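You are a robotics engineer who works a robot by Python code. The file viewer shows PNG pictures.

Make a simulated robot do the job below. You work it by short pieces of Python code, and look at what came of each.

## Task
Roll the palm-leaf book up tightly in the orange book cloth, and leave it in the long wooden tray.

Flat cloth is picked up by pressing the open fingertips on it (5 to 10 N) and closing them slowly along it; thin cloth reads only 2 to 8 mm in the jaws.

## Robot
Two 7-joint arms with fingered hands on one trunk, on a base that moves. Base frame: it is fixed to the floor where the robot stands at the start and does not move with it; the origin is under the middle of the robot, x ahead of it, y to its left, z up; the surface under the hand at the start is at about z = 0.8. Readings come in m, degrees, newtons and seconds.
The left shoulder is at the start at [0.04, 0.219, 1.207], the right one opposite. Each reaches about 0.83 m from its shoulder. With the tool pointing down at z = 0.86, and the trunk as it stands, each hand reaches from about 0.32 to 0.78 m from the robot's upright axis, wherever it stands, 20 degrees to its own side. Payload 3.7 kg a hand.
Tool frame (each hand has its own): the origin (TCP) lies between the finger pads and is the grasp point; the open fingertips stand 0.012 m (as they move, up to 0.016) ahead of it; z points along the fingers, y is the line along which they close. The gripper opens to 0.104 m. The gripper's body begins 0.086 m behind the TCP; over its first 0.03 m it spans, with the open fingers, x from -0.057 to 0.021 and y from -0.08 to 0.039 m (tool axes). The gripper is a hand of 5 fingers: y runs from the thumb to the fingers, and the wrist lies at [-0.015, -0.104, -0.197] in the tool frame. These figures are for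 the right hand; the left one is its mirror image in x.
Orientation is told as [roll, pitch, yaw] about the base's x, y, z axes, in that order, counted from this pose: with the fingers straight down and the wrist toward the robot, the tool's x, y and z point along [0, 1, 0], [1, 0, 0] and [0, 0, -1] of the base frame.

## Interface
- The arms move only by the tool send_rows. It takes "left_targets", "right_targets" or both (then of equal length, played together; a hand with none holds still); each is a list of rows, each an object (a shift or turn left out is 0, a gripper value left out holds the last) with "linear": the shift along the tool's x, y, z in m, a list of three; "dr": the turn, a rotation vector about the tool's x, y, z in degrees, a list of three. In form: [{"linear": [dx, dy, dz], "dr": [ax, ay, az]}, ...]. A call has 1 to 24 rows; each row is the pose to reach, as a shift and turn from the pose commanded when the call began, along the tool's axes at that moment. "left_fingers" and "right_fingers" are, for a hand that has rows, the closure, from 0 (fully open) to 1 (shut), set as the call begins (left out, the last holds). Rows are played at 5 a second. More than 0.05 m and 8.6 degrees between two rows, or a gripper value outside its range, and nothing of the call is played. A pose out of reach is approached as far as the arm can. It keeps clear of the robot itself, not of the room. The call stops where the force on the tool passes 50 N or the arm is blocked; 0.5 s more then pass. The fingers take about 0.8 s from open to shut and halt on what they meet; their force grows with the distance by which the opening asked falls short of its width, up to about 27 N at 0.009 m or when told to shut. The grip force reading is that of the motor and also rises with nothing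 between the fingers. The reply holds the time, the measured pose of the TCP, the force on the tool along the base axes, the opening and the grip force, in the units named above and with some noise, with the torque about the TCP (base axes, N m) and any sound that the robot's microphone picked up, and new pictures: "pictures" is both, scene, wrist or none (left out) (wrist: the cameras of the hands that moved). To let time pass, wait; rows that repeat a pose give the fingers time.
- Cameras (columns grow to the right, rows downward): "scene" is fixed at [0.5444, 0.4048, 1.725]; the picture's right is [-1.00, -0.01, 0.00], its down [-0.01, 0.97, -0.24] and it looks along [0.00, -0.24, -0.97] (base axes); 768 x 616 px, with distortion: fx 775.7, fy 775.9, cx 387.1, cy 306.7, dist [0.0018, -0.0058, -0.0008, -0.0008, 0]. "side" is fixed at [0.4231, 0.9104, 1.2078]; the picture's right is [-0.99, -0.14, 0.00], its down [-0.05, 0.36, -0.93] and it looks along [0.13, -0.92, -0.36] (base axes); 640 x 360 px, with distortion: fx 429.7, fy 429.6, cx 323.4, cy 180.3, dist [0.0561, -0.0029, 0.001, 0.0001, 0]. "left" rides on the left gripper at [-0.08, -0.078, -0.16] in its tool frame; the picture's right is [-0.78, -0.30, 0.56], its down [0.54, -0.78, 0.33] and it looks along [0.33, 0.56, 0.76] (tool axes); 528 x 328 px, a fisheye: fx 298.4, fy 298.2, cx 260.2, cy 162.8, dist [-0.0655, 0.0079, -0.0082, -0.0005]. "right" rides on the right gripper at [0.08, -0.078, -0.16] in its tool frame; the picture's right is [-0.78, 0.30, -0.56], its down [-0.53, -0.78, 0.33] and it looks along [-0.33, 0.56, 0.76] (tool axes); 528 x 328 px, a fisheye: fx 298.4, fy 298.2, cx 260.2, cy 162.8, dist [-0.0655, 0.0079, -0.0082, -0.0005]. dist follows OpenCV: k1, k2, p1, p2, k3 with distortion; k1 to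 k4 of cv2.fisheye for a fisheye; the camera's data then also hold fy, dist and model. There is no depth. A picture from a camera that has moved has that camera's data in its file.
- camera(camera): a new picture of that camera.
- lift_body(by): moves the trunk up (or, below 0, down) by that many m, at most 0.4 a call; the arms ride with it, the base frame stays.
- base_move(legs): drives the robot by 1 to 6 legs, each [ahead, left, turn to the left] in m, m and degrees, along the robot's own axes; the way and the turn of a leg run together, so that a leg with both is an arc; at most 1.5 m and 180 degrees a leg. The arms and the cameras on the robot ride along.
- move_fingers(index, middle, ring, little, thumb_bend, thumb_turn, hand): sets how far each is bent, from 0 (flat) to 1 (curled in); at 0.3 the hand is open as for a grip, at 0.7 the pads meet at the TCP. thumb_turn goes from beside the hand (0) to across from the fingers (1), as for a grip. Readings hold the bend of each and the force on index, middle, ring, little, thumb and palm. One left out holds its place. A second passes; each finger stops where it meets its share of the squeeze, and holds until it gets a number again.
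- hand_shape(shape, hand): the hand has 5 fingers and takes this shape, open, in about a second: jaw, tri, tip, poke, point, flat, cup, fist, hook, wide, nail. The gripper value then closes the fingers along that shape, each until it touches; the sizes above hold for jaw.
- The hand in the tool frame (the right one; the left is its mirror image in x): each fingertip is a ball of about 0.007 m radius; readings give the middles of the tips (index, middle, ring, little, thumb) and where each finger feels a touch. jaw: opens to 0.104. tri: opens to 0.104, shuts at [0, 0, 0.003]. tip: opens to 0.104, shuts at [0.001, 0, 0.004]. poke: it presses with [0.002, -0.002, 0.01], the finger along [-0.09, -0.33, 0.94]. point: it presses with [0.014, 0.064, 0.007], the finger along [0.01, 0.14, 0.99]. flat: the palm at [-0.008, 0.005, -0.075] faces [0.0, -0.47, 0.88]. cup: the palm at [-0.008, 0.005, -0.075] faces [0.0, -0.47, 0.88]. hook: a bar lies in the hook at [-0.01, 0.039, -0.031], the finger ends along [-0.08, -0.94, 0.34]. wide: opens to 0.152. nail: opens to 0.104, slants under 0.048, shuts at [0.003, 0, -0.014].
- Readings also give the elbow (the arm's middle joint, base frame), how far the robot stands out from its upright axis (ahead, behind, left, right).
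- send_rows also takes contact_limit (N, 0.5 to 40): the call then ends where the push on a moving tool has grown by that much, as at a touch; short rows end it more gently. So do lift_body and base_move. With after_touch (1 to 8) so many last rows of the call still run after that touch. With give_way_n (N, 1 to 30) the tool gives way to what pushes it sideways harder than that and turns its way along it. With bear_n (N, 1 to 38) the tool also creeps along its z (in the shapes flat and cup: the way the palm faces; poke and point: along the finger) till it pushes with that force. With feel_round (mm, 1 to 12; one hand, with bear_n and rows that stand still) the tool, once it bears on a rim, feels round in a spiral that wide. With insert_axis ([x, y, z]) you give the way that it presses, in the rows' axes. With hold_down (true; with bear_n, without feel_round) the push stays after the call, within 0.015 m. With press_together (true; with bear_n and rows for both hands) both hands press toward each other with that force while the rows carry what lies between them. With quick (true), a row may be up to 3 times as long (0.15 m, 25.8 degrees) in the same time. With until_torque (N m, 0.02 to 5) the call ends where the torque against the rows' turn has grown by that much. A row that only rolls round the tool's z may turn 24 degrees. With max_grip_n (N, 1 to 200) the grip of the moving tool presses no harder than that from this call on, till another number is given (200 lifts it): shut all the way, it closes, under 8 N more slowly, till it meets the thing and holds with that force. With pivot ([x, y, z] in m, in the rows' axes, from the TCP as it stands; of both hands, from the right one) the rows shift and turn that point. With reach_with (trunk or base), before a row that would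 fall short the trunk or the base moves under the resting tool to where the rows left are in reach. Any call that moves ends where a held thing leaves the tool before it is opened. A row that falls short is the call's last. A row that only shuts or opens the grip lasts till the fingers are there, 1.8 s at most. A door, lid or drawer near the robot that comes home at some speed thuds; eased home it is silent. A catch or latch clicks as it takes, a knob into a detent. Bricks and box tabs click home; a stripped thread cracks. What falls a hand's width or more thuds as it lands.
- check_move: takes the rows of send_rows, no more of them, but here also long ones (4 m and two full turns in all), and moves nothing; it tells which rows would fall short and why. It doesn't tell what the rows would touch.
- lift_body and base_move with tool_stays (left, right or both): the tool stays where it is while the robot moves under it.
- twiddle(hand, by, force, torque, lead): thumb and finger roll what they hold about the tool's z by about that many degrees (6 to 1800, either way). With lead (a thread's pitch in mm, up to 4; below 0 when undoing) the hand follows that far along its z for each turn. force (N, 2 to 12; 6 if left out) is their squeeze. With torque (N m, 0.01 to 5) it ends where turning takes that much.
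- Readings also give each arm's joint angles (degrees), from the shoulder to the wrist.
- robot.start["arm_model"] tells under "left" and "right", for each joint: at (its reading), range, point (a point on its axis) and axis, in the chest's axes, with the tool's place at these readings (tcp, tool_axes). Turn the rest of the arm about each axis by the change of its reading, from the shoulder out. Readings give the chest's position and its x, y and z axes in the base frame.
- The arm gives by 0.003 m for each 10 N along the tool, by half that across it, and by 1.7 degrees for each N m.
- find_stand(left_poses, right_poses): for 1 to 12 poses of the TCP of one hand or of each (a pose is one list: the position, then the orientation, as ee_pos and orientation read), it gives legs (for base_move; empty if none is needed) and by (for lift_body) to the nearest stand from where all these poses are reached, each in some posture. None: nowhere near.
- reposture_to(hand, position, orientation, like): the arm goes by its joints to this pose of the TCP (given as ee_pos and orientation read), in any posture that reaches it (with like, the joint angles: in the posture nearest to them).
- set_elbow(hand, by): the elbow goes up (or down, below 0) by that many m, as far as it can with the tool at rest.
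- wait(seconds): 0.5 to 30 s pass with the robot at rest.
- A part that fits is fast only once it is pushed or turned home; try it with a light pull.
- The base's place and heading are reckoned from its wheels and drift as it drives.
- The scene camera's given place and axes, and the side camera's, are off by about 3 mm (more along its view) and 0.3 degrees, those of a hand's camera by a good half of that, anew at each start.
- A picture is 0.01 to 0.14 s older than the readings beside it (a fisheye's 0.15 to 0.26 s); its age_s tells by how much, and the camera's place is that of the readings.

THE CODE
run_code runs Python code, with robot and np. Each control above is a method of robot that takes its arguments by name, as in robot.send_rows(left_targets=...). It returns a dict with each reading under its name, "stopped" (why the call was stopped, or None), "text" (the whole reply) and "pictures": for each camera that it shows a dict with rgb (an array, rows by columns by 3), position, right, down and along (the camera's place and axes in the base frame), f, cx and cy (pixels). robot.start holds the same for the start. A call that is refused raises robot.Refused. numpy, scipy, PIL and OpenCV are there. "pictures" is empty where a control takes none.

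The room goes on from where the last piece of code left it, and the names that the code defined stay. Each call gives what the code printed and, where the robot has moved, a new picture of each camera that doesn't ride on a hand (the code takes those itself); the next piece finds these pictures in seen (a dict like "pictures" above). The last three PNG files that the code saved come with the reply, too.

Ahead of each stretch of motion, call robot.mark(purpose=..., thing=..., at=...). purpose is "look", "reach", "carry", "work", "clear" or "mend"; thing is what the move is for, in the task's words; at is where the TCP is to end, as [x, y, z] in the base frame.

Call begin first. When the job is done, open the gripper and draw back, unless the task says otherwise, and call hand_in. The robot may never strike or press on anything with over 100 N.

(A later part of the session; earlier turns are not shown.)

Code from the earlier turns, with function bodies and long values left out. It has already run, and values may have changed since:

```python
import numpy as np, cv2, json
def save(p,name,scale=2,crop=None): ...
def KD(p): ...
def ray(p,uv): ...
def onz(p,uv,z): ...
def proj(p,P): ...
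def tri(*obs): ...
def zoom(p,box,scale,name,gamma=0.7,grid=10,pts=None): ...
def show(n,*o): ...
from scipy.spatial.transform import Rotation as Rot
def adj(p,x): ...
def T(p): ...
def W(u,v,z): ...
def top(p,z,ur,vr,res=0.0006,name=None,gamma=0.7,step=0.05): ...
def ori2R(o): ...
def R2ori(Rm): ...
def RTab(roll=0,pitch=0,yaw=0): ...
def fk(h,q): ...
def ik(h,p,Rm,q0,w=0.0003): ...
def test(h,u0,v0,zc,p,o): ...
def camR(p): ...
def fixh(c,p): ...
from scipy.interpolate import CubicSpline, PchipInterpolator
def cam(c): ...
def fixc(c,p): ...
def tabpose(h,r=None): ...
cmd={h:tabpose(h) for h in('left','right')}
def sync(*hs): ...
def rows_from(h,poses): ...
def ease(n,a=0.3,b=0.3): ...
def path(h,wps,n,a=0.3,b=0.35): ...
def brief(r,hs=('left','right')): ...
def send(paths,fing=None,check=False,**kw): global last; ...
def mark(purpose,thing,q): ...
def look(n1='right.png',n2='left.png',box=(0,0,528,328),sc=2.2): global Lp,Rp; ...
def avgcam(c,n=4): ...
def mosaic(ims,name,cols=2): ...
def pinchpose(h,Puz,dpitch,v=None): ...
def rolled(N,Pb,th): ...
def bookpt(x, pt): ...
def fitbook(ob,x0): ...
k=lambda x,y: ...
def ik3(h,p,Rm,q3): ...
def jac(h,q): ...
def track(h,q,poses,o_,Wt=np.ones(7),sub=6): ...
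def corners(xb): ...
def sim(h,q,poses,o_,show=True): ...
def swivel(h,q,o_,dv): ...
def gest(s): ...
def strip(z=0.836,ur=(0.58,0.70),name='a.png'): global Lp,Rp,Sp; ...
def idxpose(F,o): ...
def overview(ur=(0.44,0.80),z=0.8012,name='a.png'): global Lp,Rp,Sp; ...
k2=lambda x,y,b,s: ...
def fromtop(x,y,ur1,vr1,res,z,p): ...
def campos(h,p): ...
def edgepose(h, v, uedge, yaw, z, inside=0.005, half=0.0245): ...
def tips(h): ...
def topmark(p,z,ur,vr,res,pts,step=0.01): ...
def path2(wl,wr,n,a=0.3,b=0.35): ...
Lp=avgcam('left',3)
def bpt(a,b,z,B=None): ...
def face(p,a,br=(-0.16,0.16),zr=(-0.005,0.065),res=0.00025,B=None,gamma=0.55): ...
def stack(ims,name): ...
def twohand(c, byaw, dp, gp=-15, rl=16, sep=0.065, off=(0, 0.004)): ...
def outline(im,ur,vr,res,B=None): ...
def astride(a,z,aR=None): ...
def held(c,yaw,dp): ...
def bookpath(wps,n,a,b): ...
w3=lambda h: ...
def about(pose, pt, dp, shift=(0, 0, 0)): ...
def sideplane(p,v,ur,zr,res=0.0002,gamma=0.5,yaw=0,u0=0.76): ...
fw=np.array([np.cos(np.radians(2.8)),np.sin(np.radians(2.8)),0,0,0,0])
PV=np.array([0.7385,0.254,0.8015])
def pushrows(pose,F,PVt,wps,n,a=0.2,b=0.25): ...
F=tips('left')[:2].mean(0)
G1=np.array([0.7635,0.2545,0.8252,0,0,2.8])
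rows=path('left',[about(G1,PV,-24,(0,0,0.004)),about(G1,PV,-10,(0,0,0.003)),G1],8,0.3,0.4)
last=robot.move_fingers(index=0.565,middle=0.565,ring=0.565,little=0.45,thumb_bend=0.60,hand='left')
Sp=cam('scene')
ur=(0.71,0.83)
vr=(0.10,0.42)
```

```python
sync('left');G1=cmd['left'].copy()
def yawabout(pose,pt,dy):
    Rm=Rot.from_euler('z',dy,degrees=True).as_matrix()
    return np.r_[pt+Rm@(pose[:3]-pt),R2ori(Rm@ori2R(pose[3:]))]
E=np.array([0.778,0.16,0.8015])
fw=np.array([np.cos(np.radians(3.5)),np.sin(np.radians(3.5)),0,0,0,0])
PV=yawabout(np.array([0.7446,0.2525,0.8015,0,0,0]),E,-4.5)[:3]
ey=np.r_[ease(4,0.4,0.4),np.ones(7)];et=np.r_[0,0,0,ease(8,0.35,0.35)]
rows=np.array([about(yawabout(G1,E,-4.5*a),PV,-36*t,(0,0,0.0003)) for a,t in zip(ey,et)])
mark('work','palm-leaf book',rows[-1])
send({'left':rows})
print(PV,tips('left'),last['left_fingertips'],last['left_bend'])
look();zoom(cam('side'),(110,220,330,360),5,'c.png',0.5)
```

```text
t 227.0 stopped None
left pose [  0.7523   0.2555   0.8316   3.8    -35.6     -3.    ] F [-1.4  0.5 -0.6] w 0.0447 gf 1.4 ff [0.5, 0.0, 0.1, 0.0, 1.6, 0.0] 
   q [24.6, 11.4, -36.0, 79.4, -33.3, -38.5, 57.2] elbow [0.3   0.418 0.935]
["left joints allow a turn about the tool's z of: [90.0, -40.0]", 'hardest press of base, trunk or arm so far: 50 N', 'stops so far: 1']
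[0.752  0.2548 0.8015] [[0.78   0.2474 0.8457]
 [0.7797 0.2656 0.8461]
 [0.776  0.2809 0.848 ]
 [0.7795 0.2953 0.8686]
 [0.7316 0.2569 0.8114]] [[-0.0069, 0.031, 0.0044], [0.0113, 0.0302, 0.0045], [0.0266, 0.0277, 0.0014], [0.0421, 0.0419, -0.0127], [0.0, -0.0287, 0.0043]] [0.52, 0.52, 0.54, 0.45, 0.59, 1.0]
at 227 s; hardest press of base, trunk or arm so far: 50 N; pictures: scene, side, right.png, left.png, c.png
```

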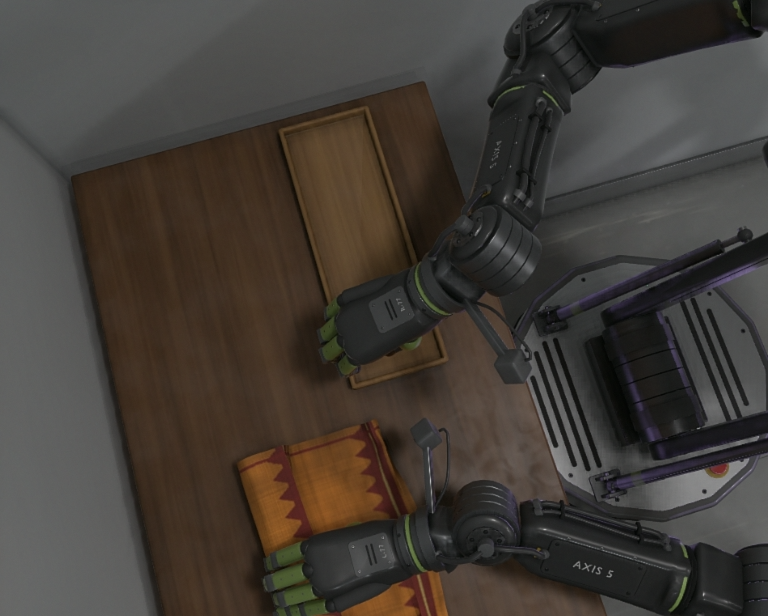

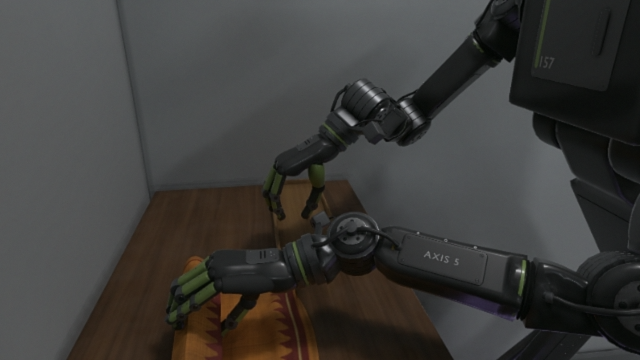

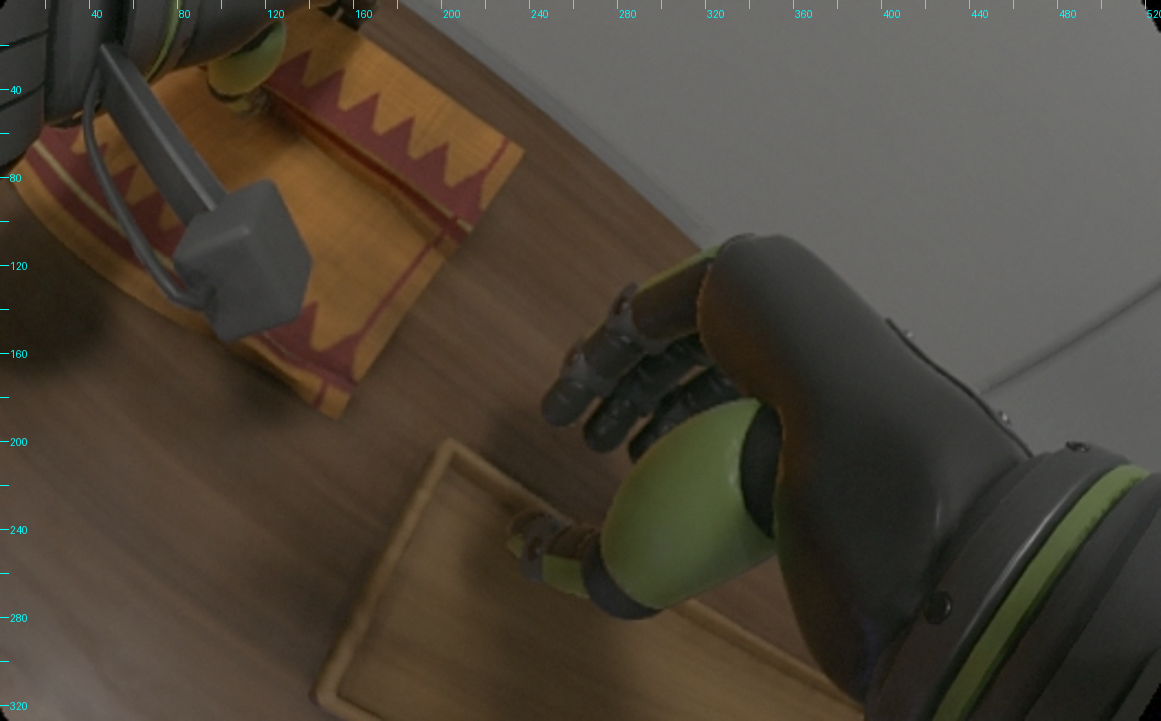

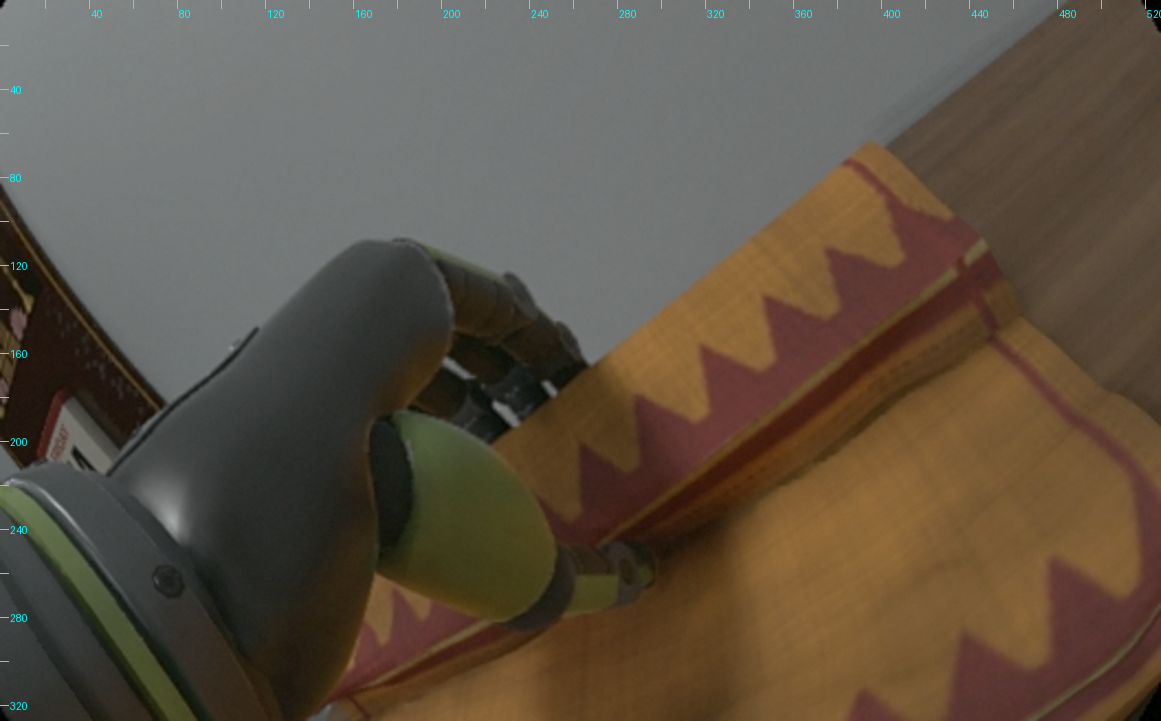

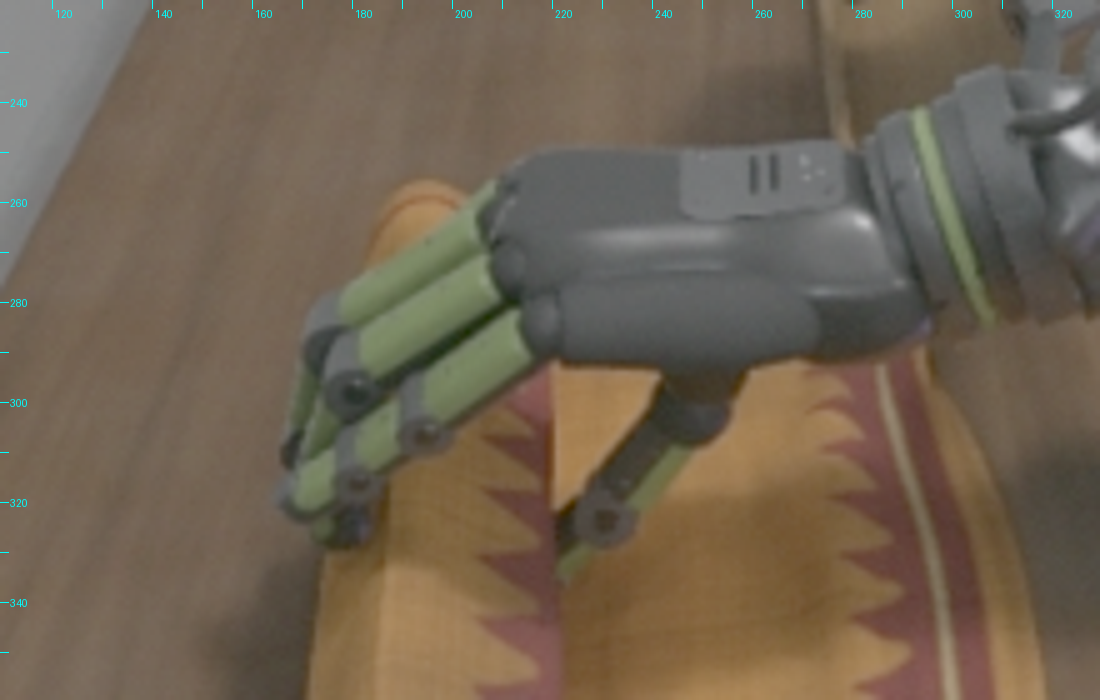

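```python
last=robot.move_fingers(index=0.525,middle=0.53,ring=0.545,thumb_bend=0.495,hand='left');brief(last,['left']);print(tips('left'),last['left_bend'])
look();zoom(cam('side'),(110,220,330,360),5,'c.png',0.5)
```

```text
t 228.3 stopped None
left pose [  0.7551   0.2552   0.8346   3.7    -35.8     -3.    ] F [ 1.4 -0.1  4.2] w 0.0545 gf 1.8 ff [0.0, 0.1, 0.0, 0.1, 4.1, 0.1] 
   q [24.9, 11.4, -36.0, 79.6, -33.0, -38.7, 56.9] elbow [0.303 0.421 0.932]
['hardest press of base, trunk or arm so far: 50 N', 'stops so far: 1']
[[0.7816 0.2478 0.8486]
 [0.7806 0.264  0.8489]
 [0.7785 0.2819 0.8535]
 [0.7813 0.2949 0.8699]
 [0.725  0.2589 0.8114]] [0.52, 0.53, 0.54, 0.46, 0.44, 1.0]
at 228 s; hardest press of base, trunk or arm so far: 50 N; pictures: scene, side, right.png, left.png, c.png
```

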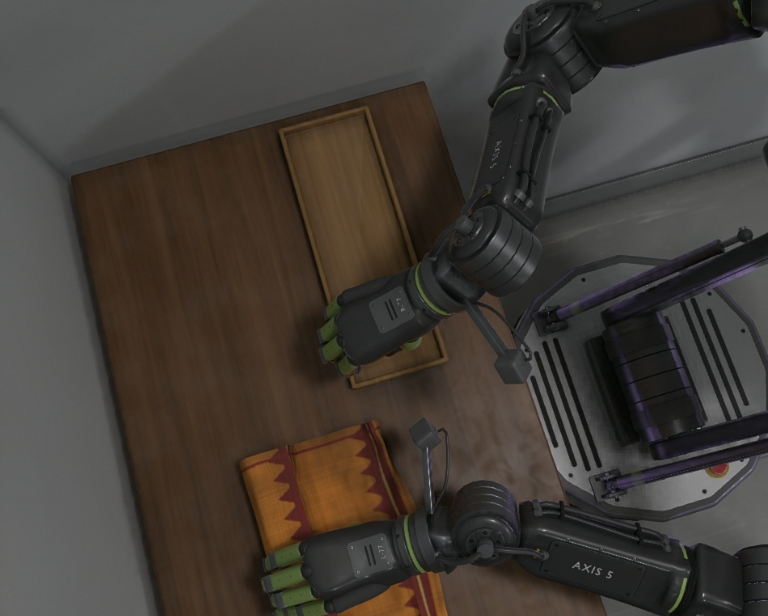

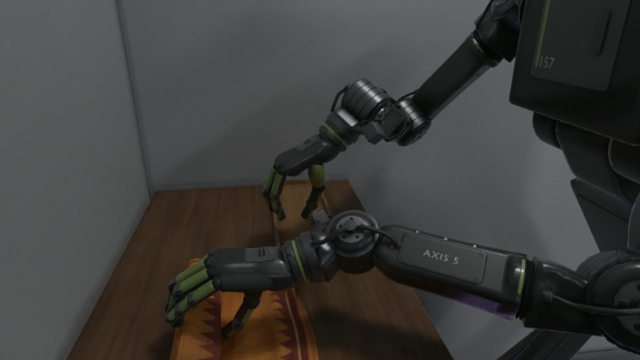

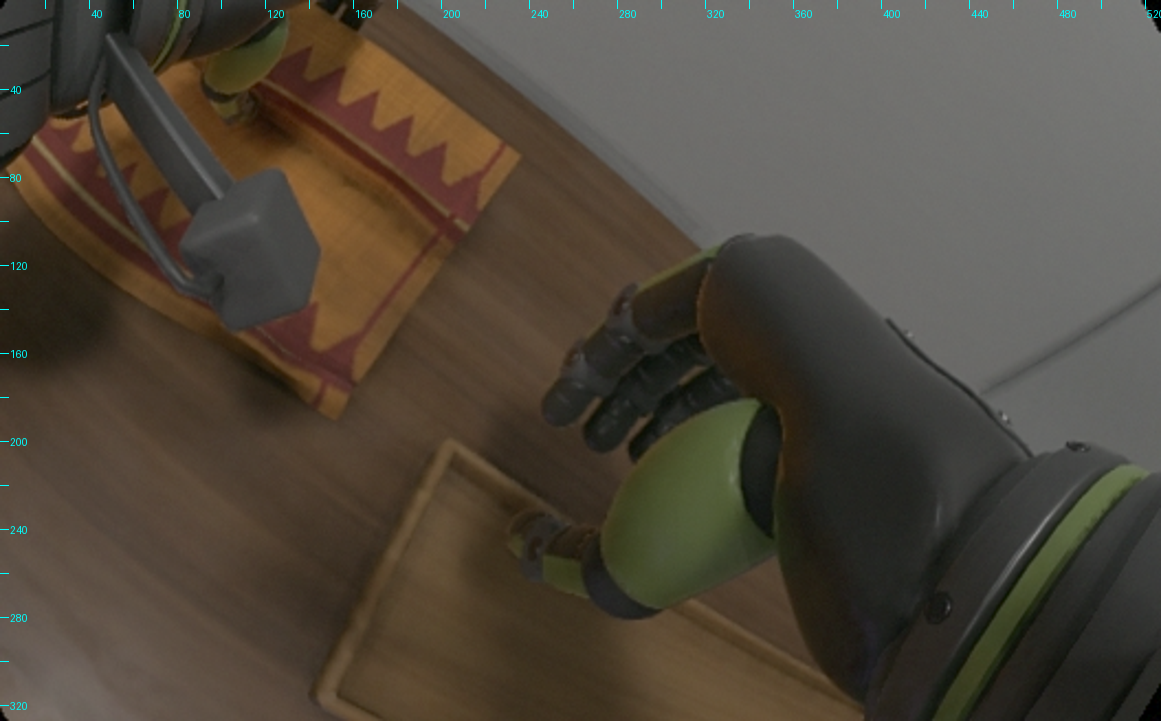

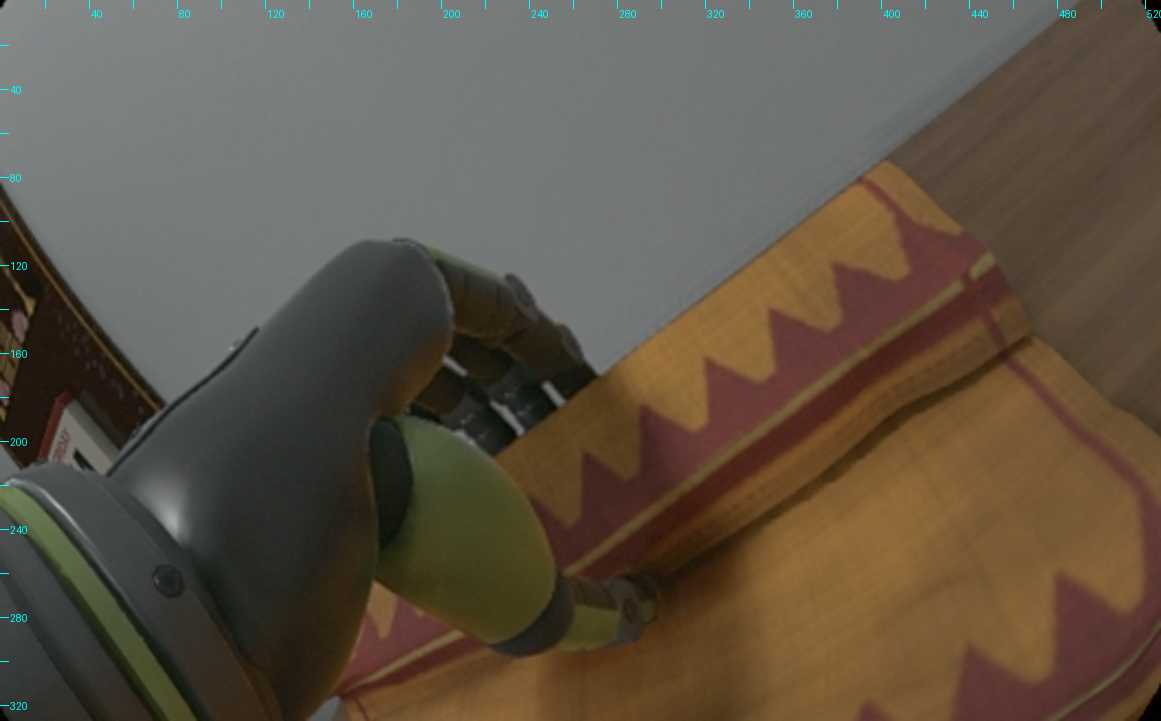

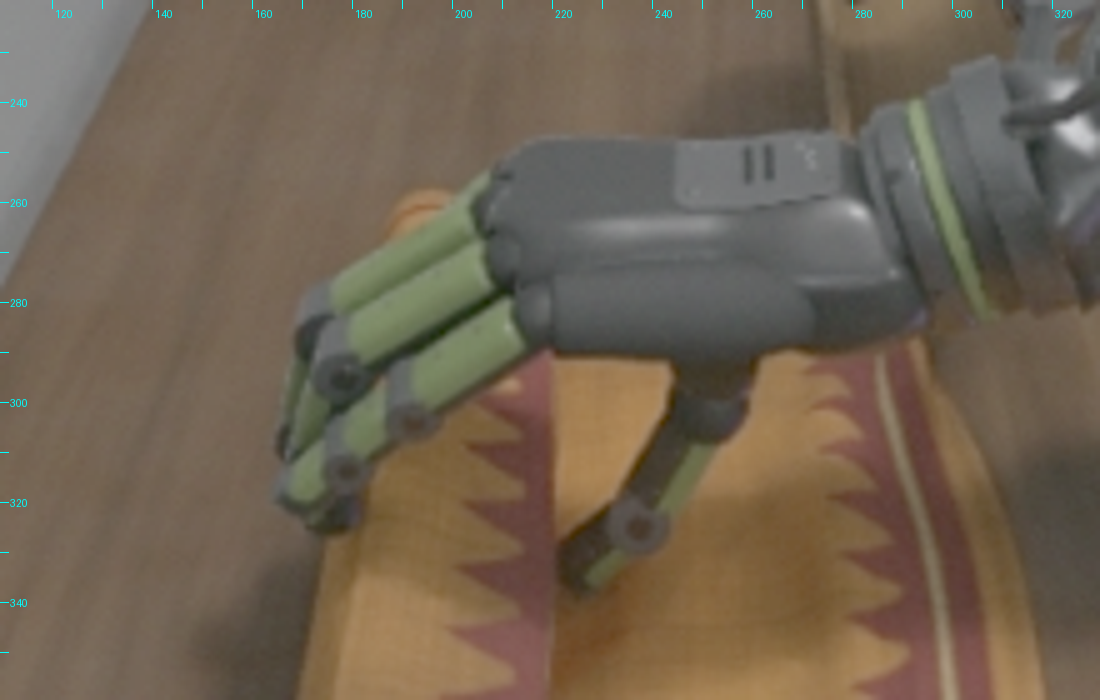

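```python
print(cmd['left'])
free=np.array([0.7523,0.2555,0.8316,3.8,-35.6,-3.0])
F=free[:3]+ori2R(free[3:])@np.array(last['left_fingertips'][:2]).mean(0);print(F)
PV2=np.array([0.7500,0.2548,0.8015])
rows=pushrows(free,F,PV2,[[0.5,6,-0.5],[2,14,-0.3],[10,22,0.3],[21,28,1],[29,31,3]],12)
cmd['left']=free.copy()
send({'left':rows})
print(tips('left'),last['left_bend'])
look();zoom(cam('side'),(110,220,330,360),5,'c.png',0.5)
```

```text
[  0.7527   0.256    0.8322   4.059  -36.2213  -3.0745]
[0.7784 0.2562 0.8456]
t 229.6 stopped stopped in row 5 (left hand): the held thing left the tool; the commanded pose is now the measured one
left pose [  0.7483   0.2553   0.8359   2.3    -25.3     -1.8   ] F [-0.7  0.1  0.6] w 0.0635 gf 0.1 ff [0.1, 0.0, 0.0, 0.0, 0.0, 0.1] 
   q [30.1, 13.5, -38.8, 81.6, -14.5, -49.8, 47.3] elbow [0.325 0.431 0.948]
["left joints allow a turn about the tool's z of: [60.0, -70.0]", 'hardest press of base, trunk or arm so far: 50 N', 'stops so far: 1', 'stopped in row 5 (left hand): the held thing left the tool; the commanded pose is now the measured one']
[[0.777  0.2484 0.8449]
 [0.7759 0.2645 0.8451]
 [0.7746 0.2824 0.8498]
 [0.7796 0.2965 0.8642]
 [0.7053 0.2568 0.812 ]] [0.52, 0.53, 0.54, 0.46, 0.4, 0.99]
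at 230 s; hardest press of base, trunk or arm so far: 50 N; pictures: scene, side, right.png, left.png, c.png
```

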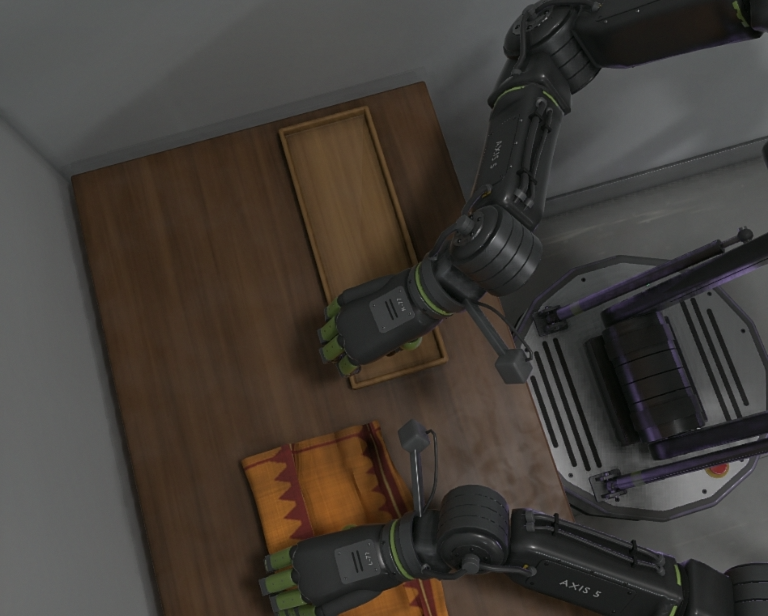

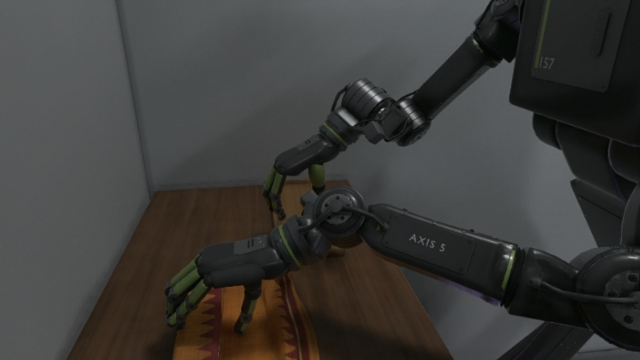

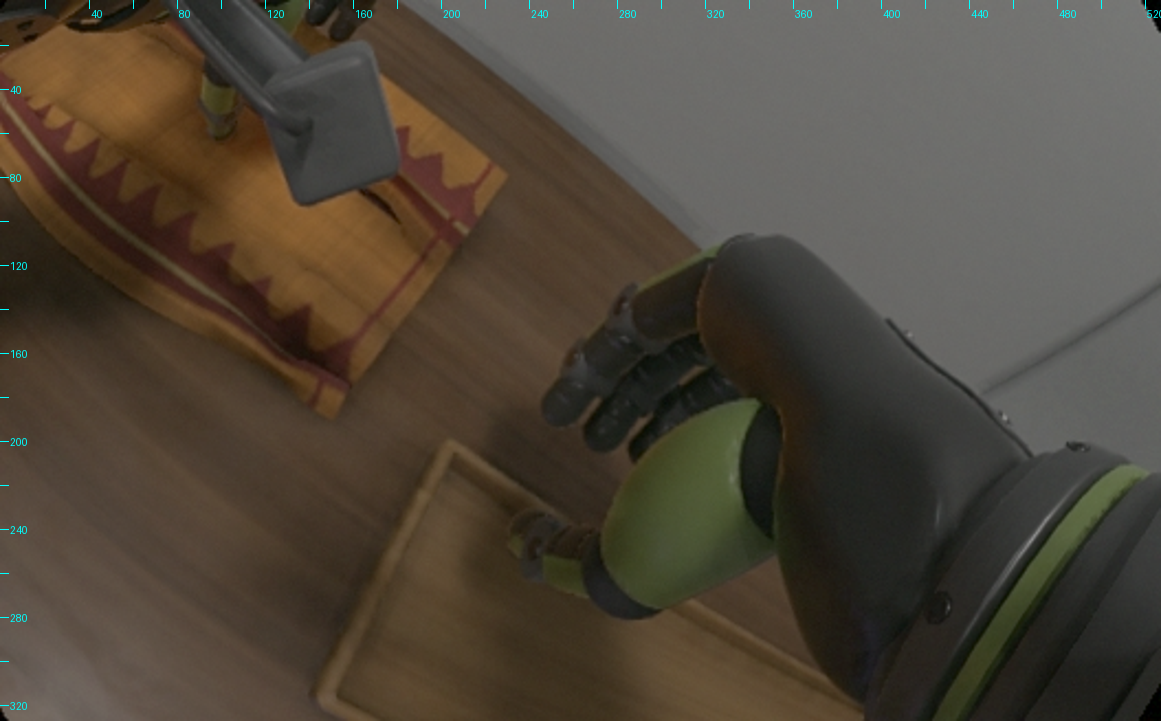

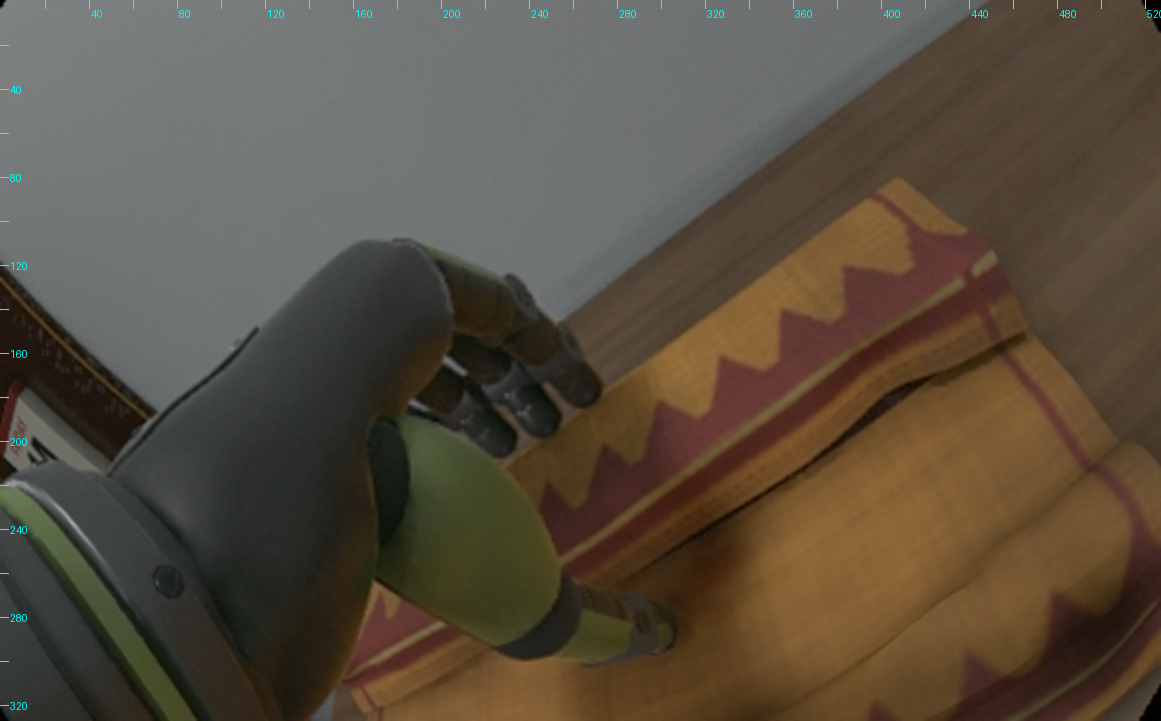

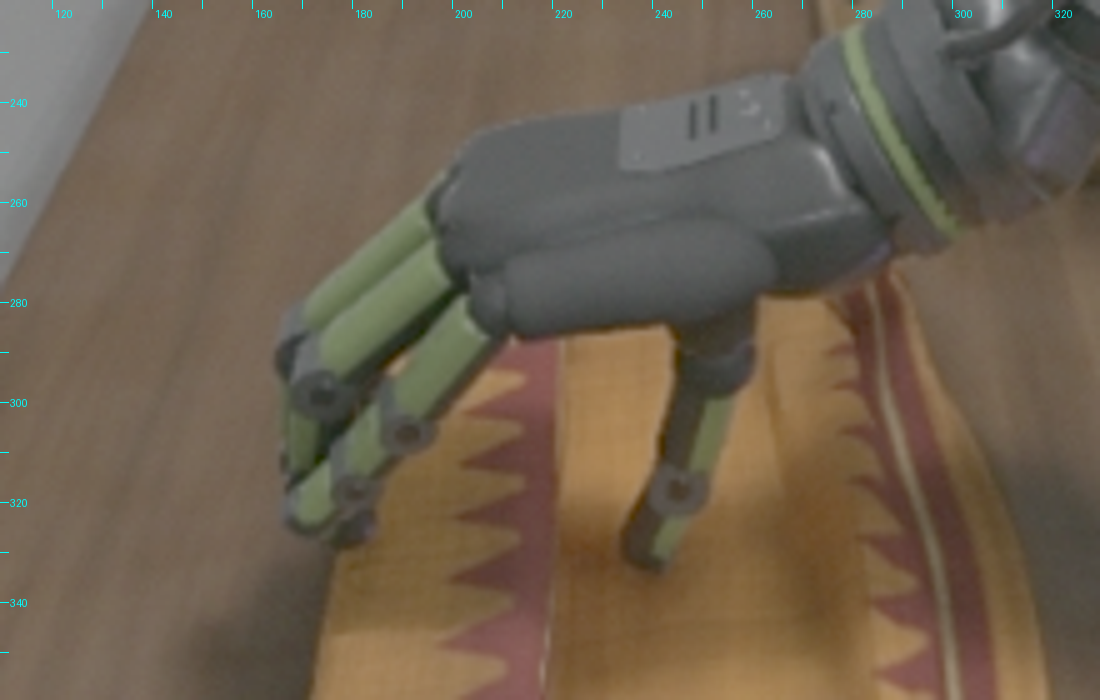

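```python
Sp=cam('scene')
BK=dict(c=np.array([0.760,0.262,0.8015]),yaw=3.5)
ur=(0.70,0.82);vr=(0.10,0.42)
stack([outline(topmark(p,0.8345,ur,vr,0.00025,[]),ur,vr,0.00025) for p in (Sp,Lp)]+[face(Lp,-0.0217,zr=(-0.01,0.05))],'b.png')
top(Sp,0.8013,(0.58,0.84),(0.08,0.42),0.0003,'a.png',step=0.02,gamma=0.6)
```

```text
at 230 s; hardest press of base, trunk or arm so far: 50 N; pictures: b.png, a.png
```

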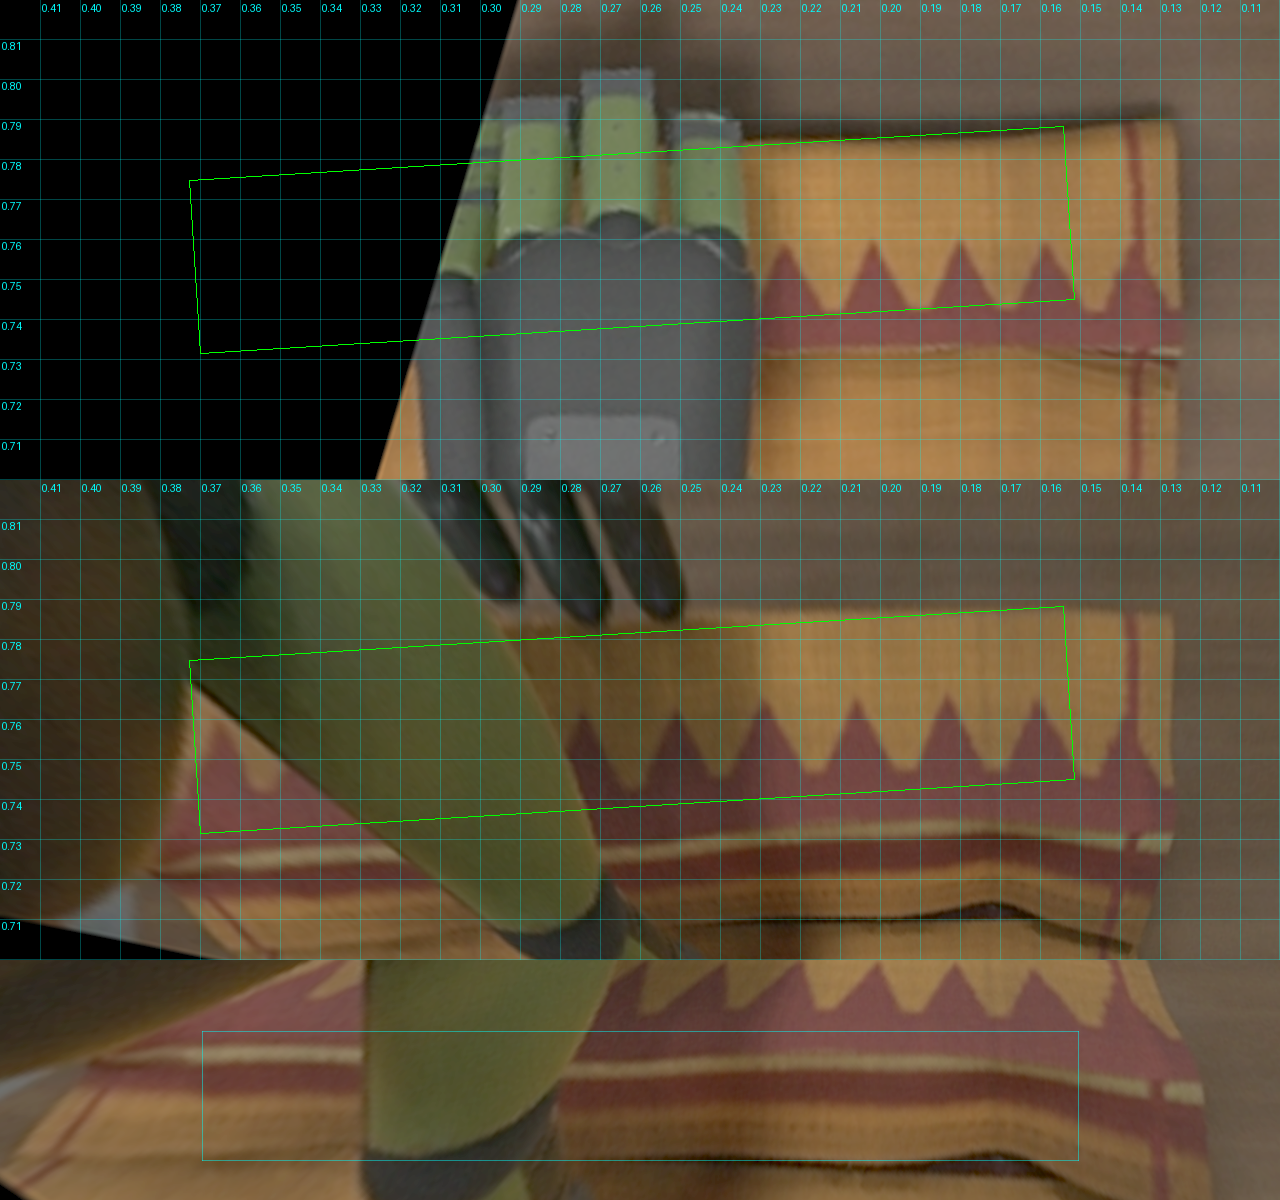

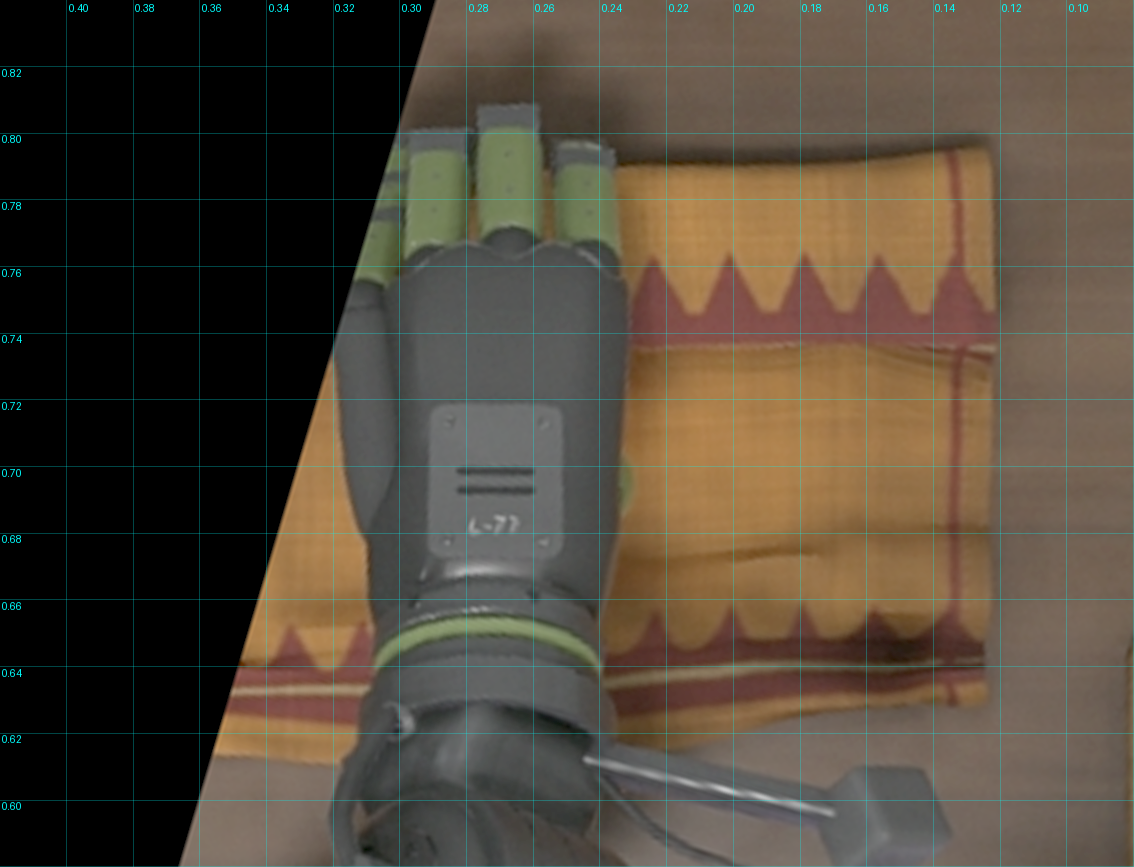

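```python
sync('left')
fw=np.array([np.cos(np.radians(1.5)),np.sin(np.radians(1.5)),0,0,0,0])
PV=np.array([0.7365,0.254,0.8015])
G1=np.array([0.7600,0.2545,0.8258,0,9,1.5])
mark('mend','palm-leaf book',G1)
rows=path('left',[[0.753,0.255,0.8385,1,-15,0],[0.758,0.2545,0.833,0,0,1],G1],8,0.3,0.4)
send({'left':rows},{'left':0.36})
print(tips('left'))
look();Sp=cam('scene');BK=dict(c=np.array([0.758,0.262,0.8015]),yaw=1.5)
stack([outline(topmark(p,0.8345,ur,vr,0.00025,tips('left')),ur,vr,0.00025) for p in (Sp,Lp)],'b.png')
```

```text
t 231.4 stopped None
left pose [0.7618 0.2547 0.8245 0.1    9.     1.3   ] F [-0.3  0.7  0.1] w 0.0661 gf 0.1 ff [0.0, 0.0, 0.0, 0.0, 0.0, 0.0] 
   q [51.7, 4.2, -34.6, 51.6, 16.5, -70.4, 27.2] elbow [0.413 0.376 1.028]
["left joints allow a turn about the tool's z of: [50.0, -40.0]", 'hardest press of base, trunk or arm so far: 50 N', 'stops so far: 1']
[[0.8015 0.2498 0.8143]
 [0.7999 0.2671 0.8145]
 [0.8015 0.282  0.8185]
 [0.804  0.2979 0.8303]
 [0.7196 0.2536 0.8278]]
at 231 s; hardest press of base, trunk or arm so far: 50 N; pictures: scene, side, right.png, left.png, b.png
```

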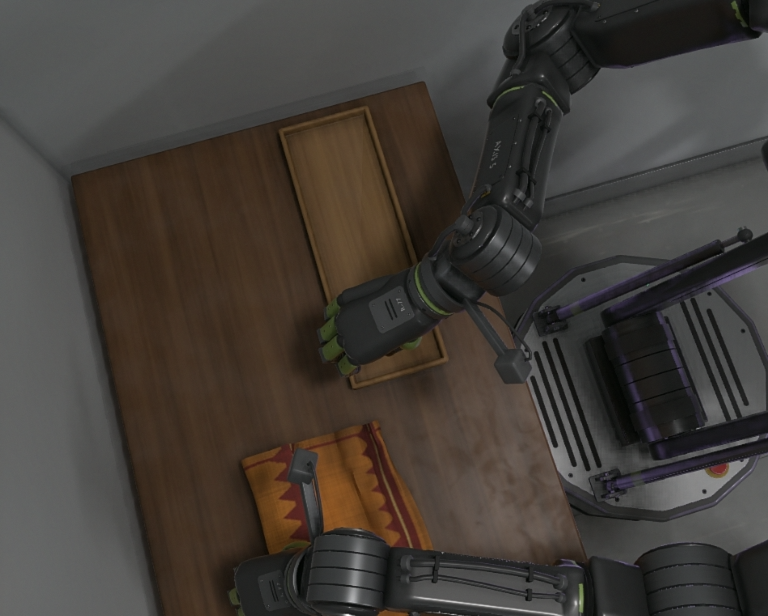

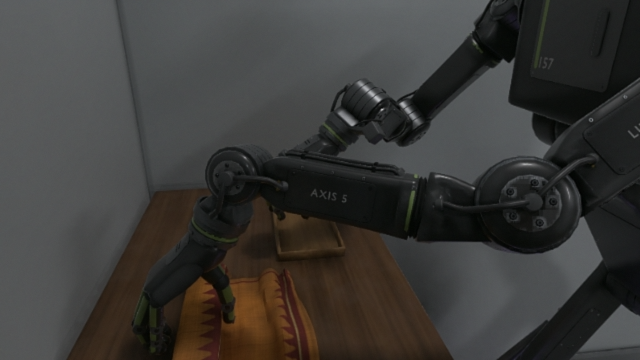

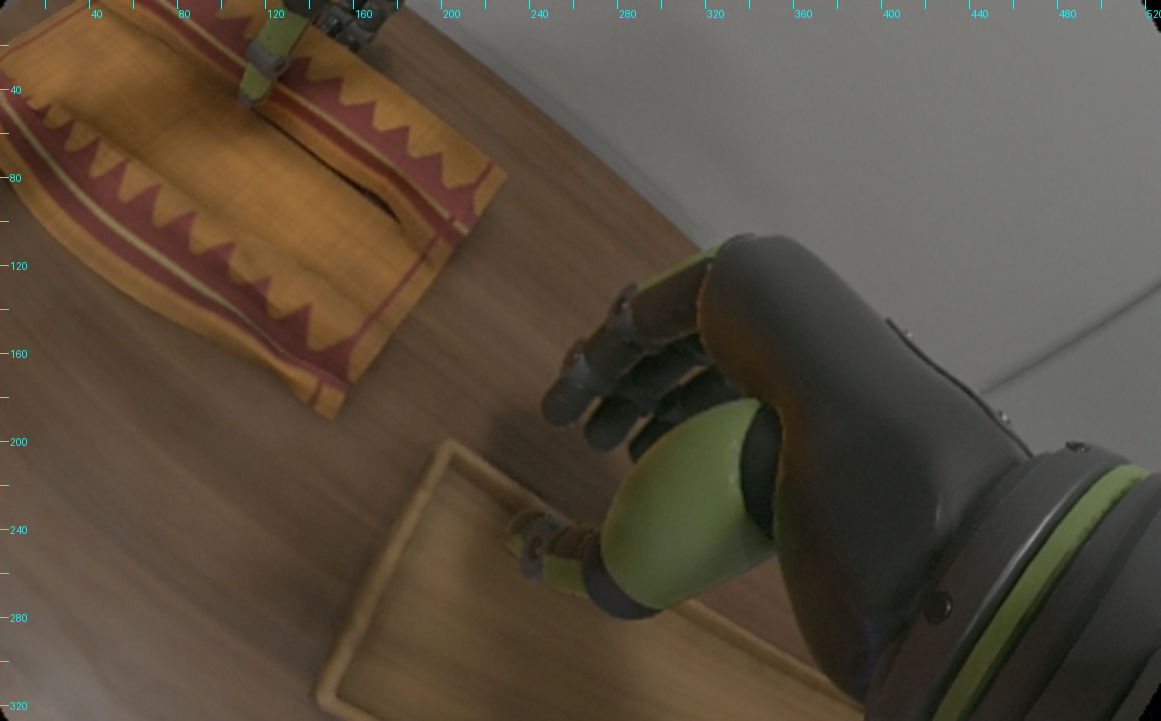

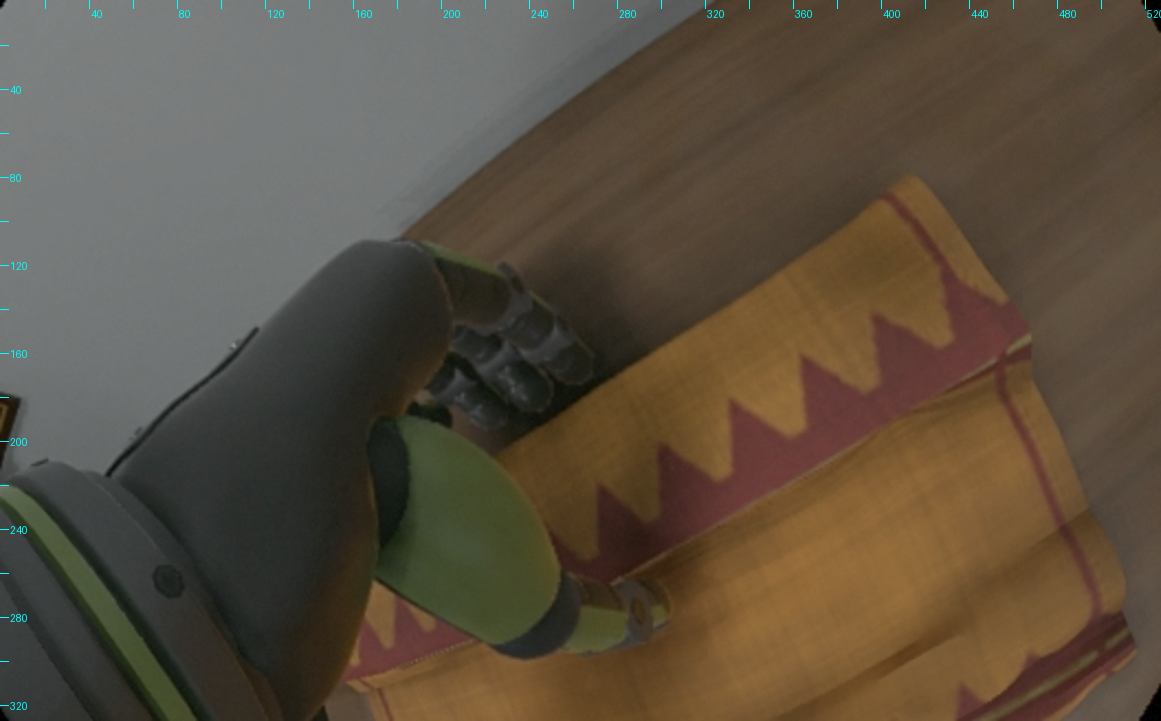

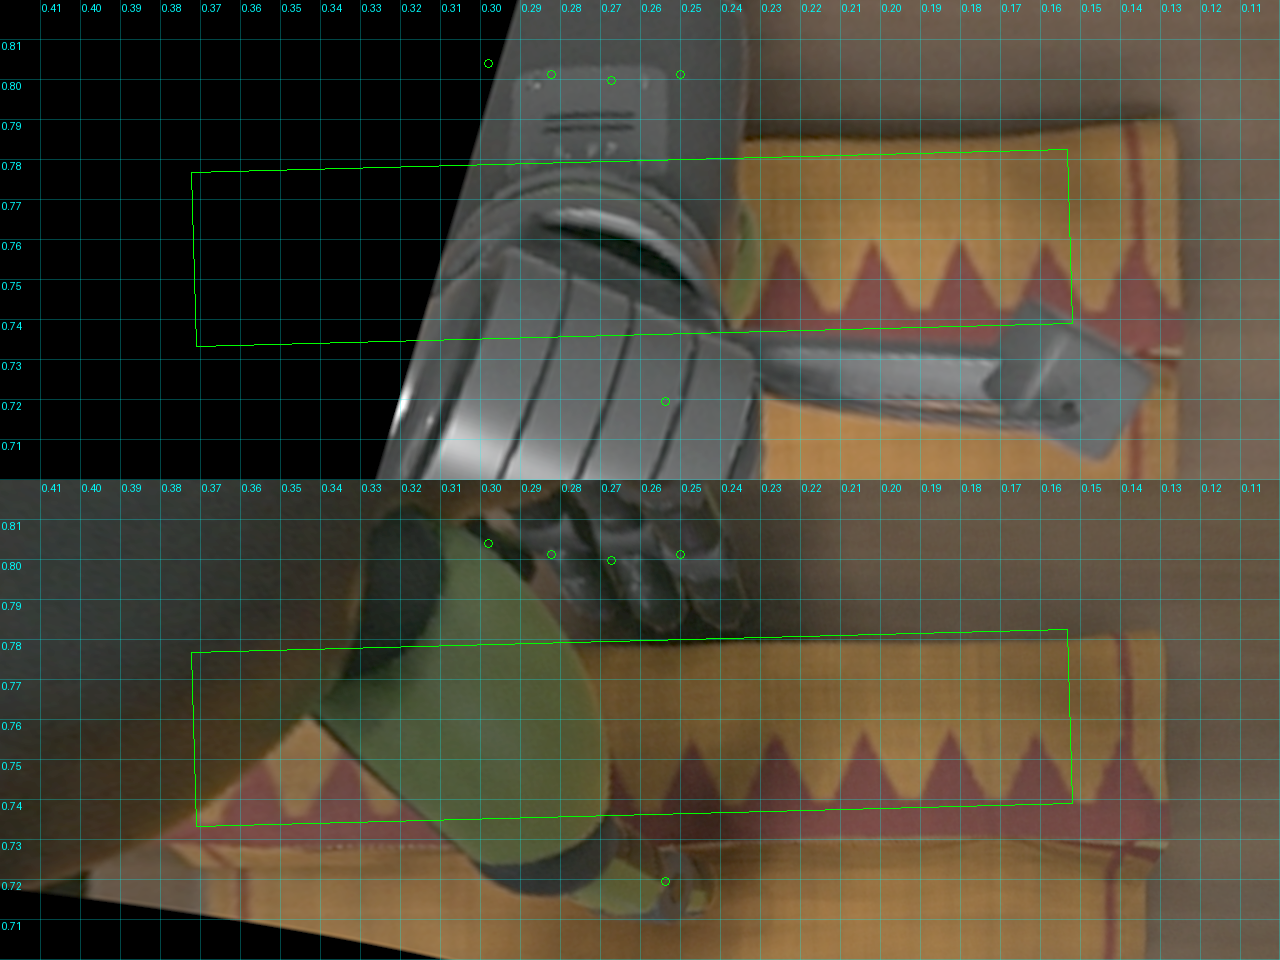

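```python
send({'left':np.array([cmd['left']]*3)},{'left':0.63},max_grip_n=9)
print(tips('left'),last['left_fingertips'],last['left_bend'])
sync('left');G1=cmd['left'].copy();tp=tips('left')
PV=np.array([tp[4,0]+0.0085+0.010,tp[4,1],0.8015])
ey=np.r_[ease(4,0.4,0.4),np.ones(8)];et=np.r_[0,0,0,ease(9,0.35,0.35)]
rows=np.array([about(G1+0.010*a*fw,PV,-39*t,(0,0,0.0012*t)) for a,t in zip(ey,et)])
mark('work','palm-leaf book',rows[-1])
send({'left':rows})
tp=tips('left');F=tp[:2].mean(0)
print(PV,tp,last['left_fingertips'],last['left_bend'],'r',np.hypot((F-PV)@fw[:3],F[2]-PV[2]))
look();zoom(cam('side'),(110,220,330,360),5,'c.png',0.5)
```

```text
t 232.9 stopped None
left pose [ 0.7611  0.2549  0.8251 -0.1     8.6     1.3   ] F [-0.1 -0.3  0.3] w 0.0441 gf 9.5 ff [0.2, 0.0, 0.2, 0.1, 0.8, 0.0] 
   q [51.6, 4.3, -34.7, 51.8, 16.4, -70.3, 27.2] elbow [0.416 0.378 1.024]
["left joints allow a turn about the tool's z of: [50.0, -40.0]", 'hardest press of base, trunk or arm so far: 50 N', 'stops so far: 1']
[[0.7901 0.2493 0.8164]
 [0.7893 0.2666 0.8172]
 [0.7877 0.2833 0.8197]
 [0.7878 0.2964 0.8325]
 [0.7301 0.2531 0.8268]] [[-0.0063, 0.0299, 0.0043], [0.011, 0.0293, 0.0035], [0.0278, 0.0278, 0.0012], [0.0408, 0.0262, -0.0115], [-0.0011, -0.0309, 0.003]] [0.53, 0.53, 0.54, 0.57, 0.53, 1.0]
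t 236.1 stopped None
left pose [  0.7518   0.2546   0.8354   0.5    -30.       1.4   ] F [ 0.4  0.2 -1.6] w 0.0436 gf 8.4 ff [0.3, 0.1, 0.1, 0.0, 0.8, 0.0] 
   q [27.9, 12.4, -38.0, 81.2, -23.1, -46.5, 54.5] elbow [0.314 0.423 0.939]
["left joints allow a turn about the tool's z of: [60.0, -60.0]", 'hardest press of base, trunk or arm so far: 50 N', 'stops so far: 1']
[0.7486 0.2531 0.8015] [[0.78   0.2491 0.8466]
 [0.7786 0.2663 0.8471]
 [0.7749 0.2829 0.8482]
 [0.7675 0.2957 0.8588]
 [0.7281 0.2527 0.8178]] [[-0.0063, 0.0299, 0.0043], [0.011, 0.0293, 0.0035], [0.0277, 0.027, 0.0011], [0.0408, 0.0262, -0.0115], [-0.0014, -0.0293, 0.0034]] [0.53, 0.53, 0.55, 0.57, 0.55, 1.0] r 0.05478941822049017
at 236 s; hardest press of base, trunk or arm so far: 50 N; pictures: scene, side, right.png, left.png, c.png
```

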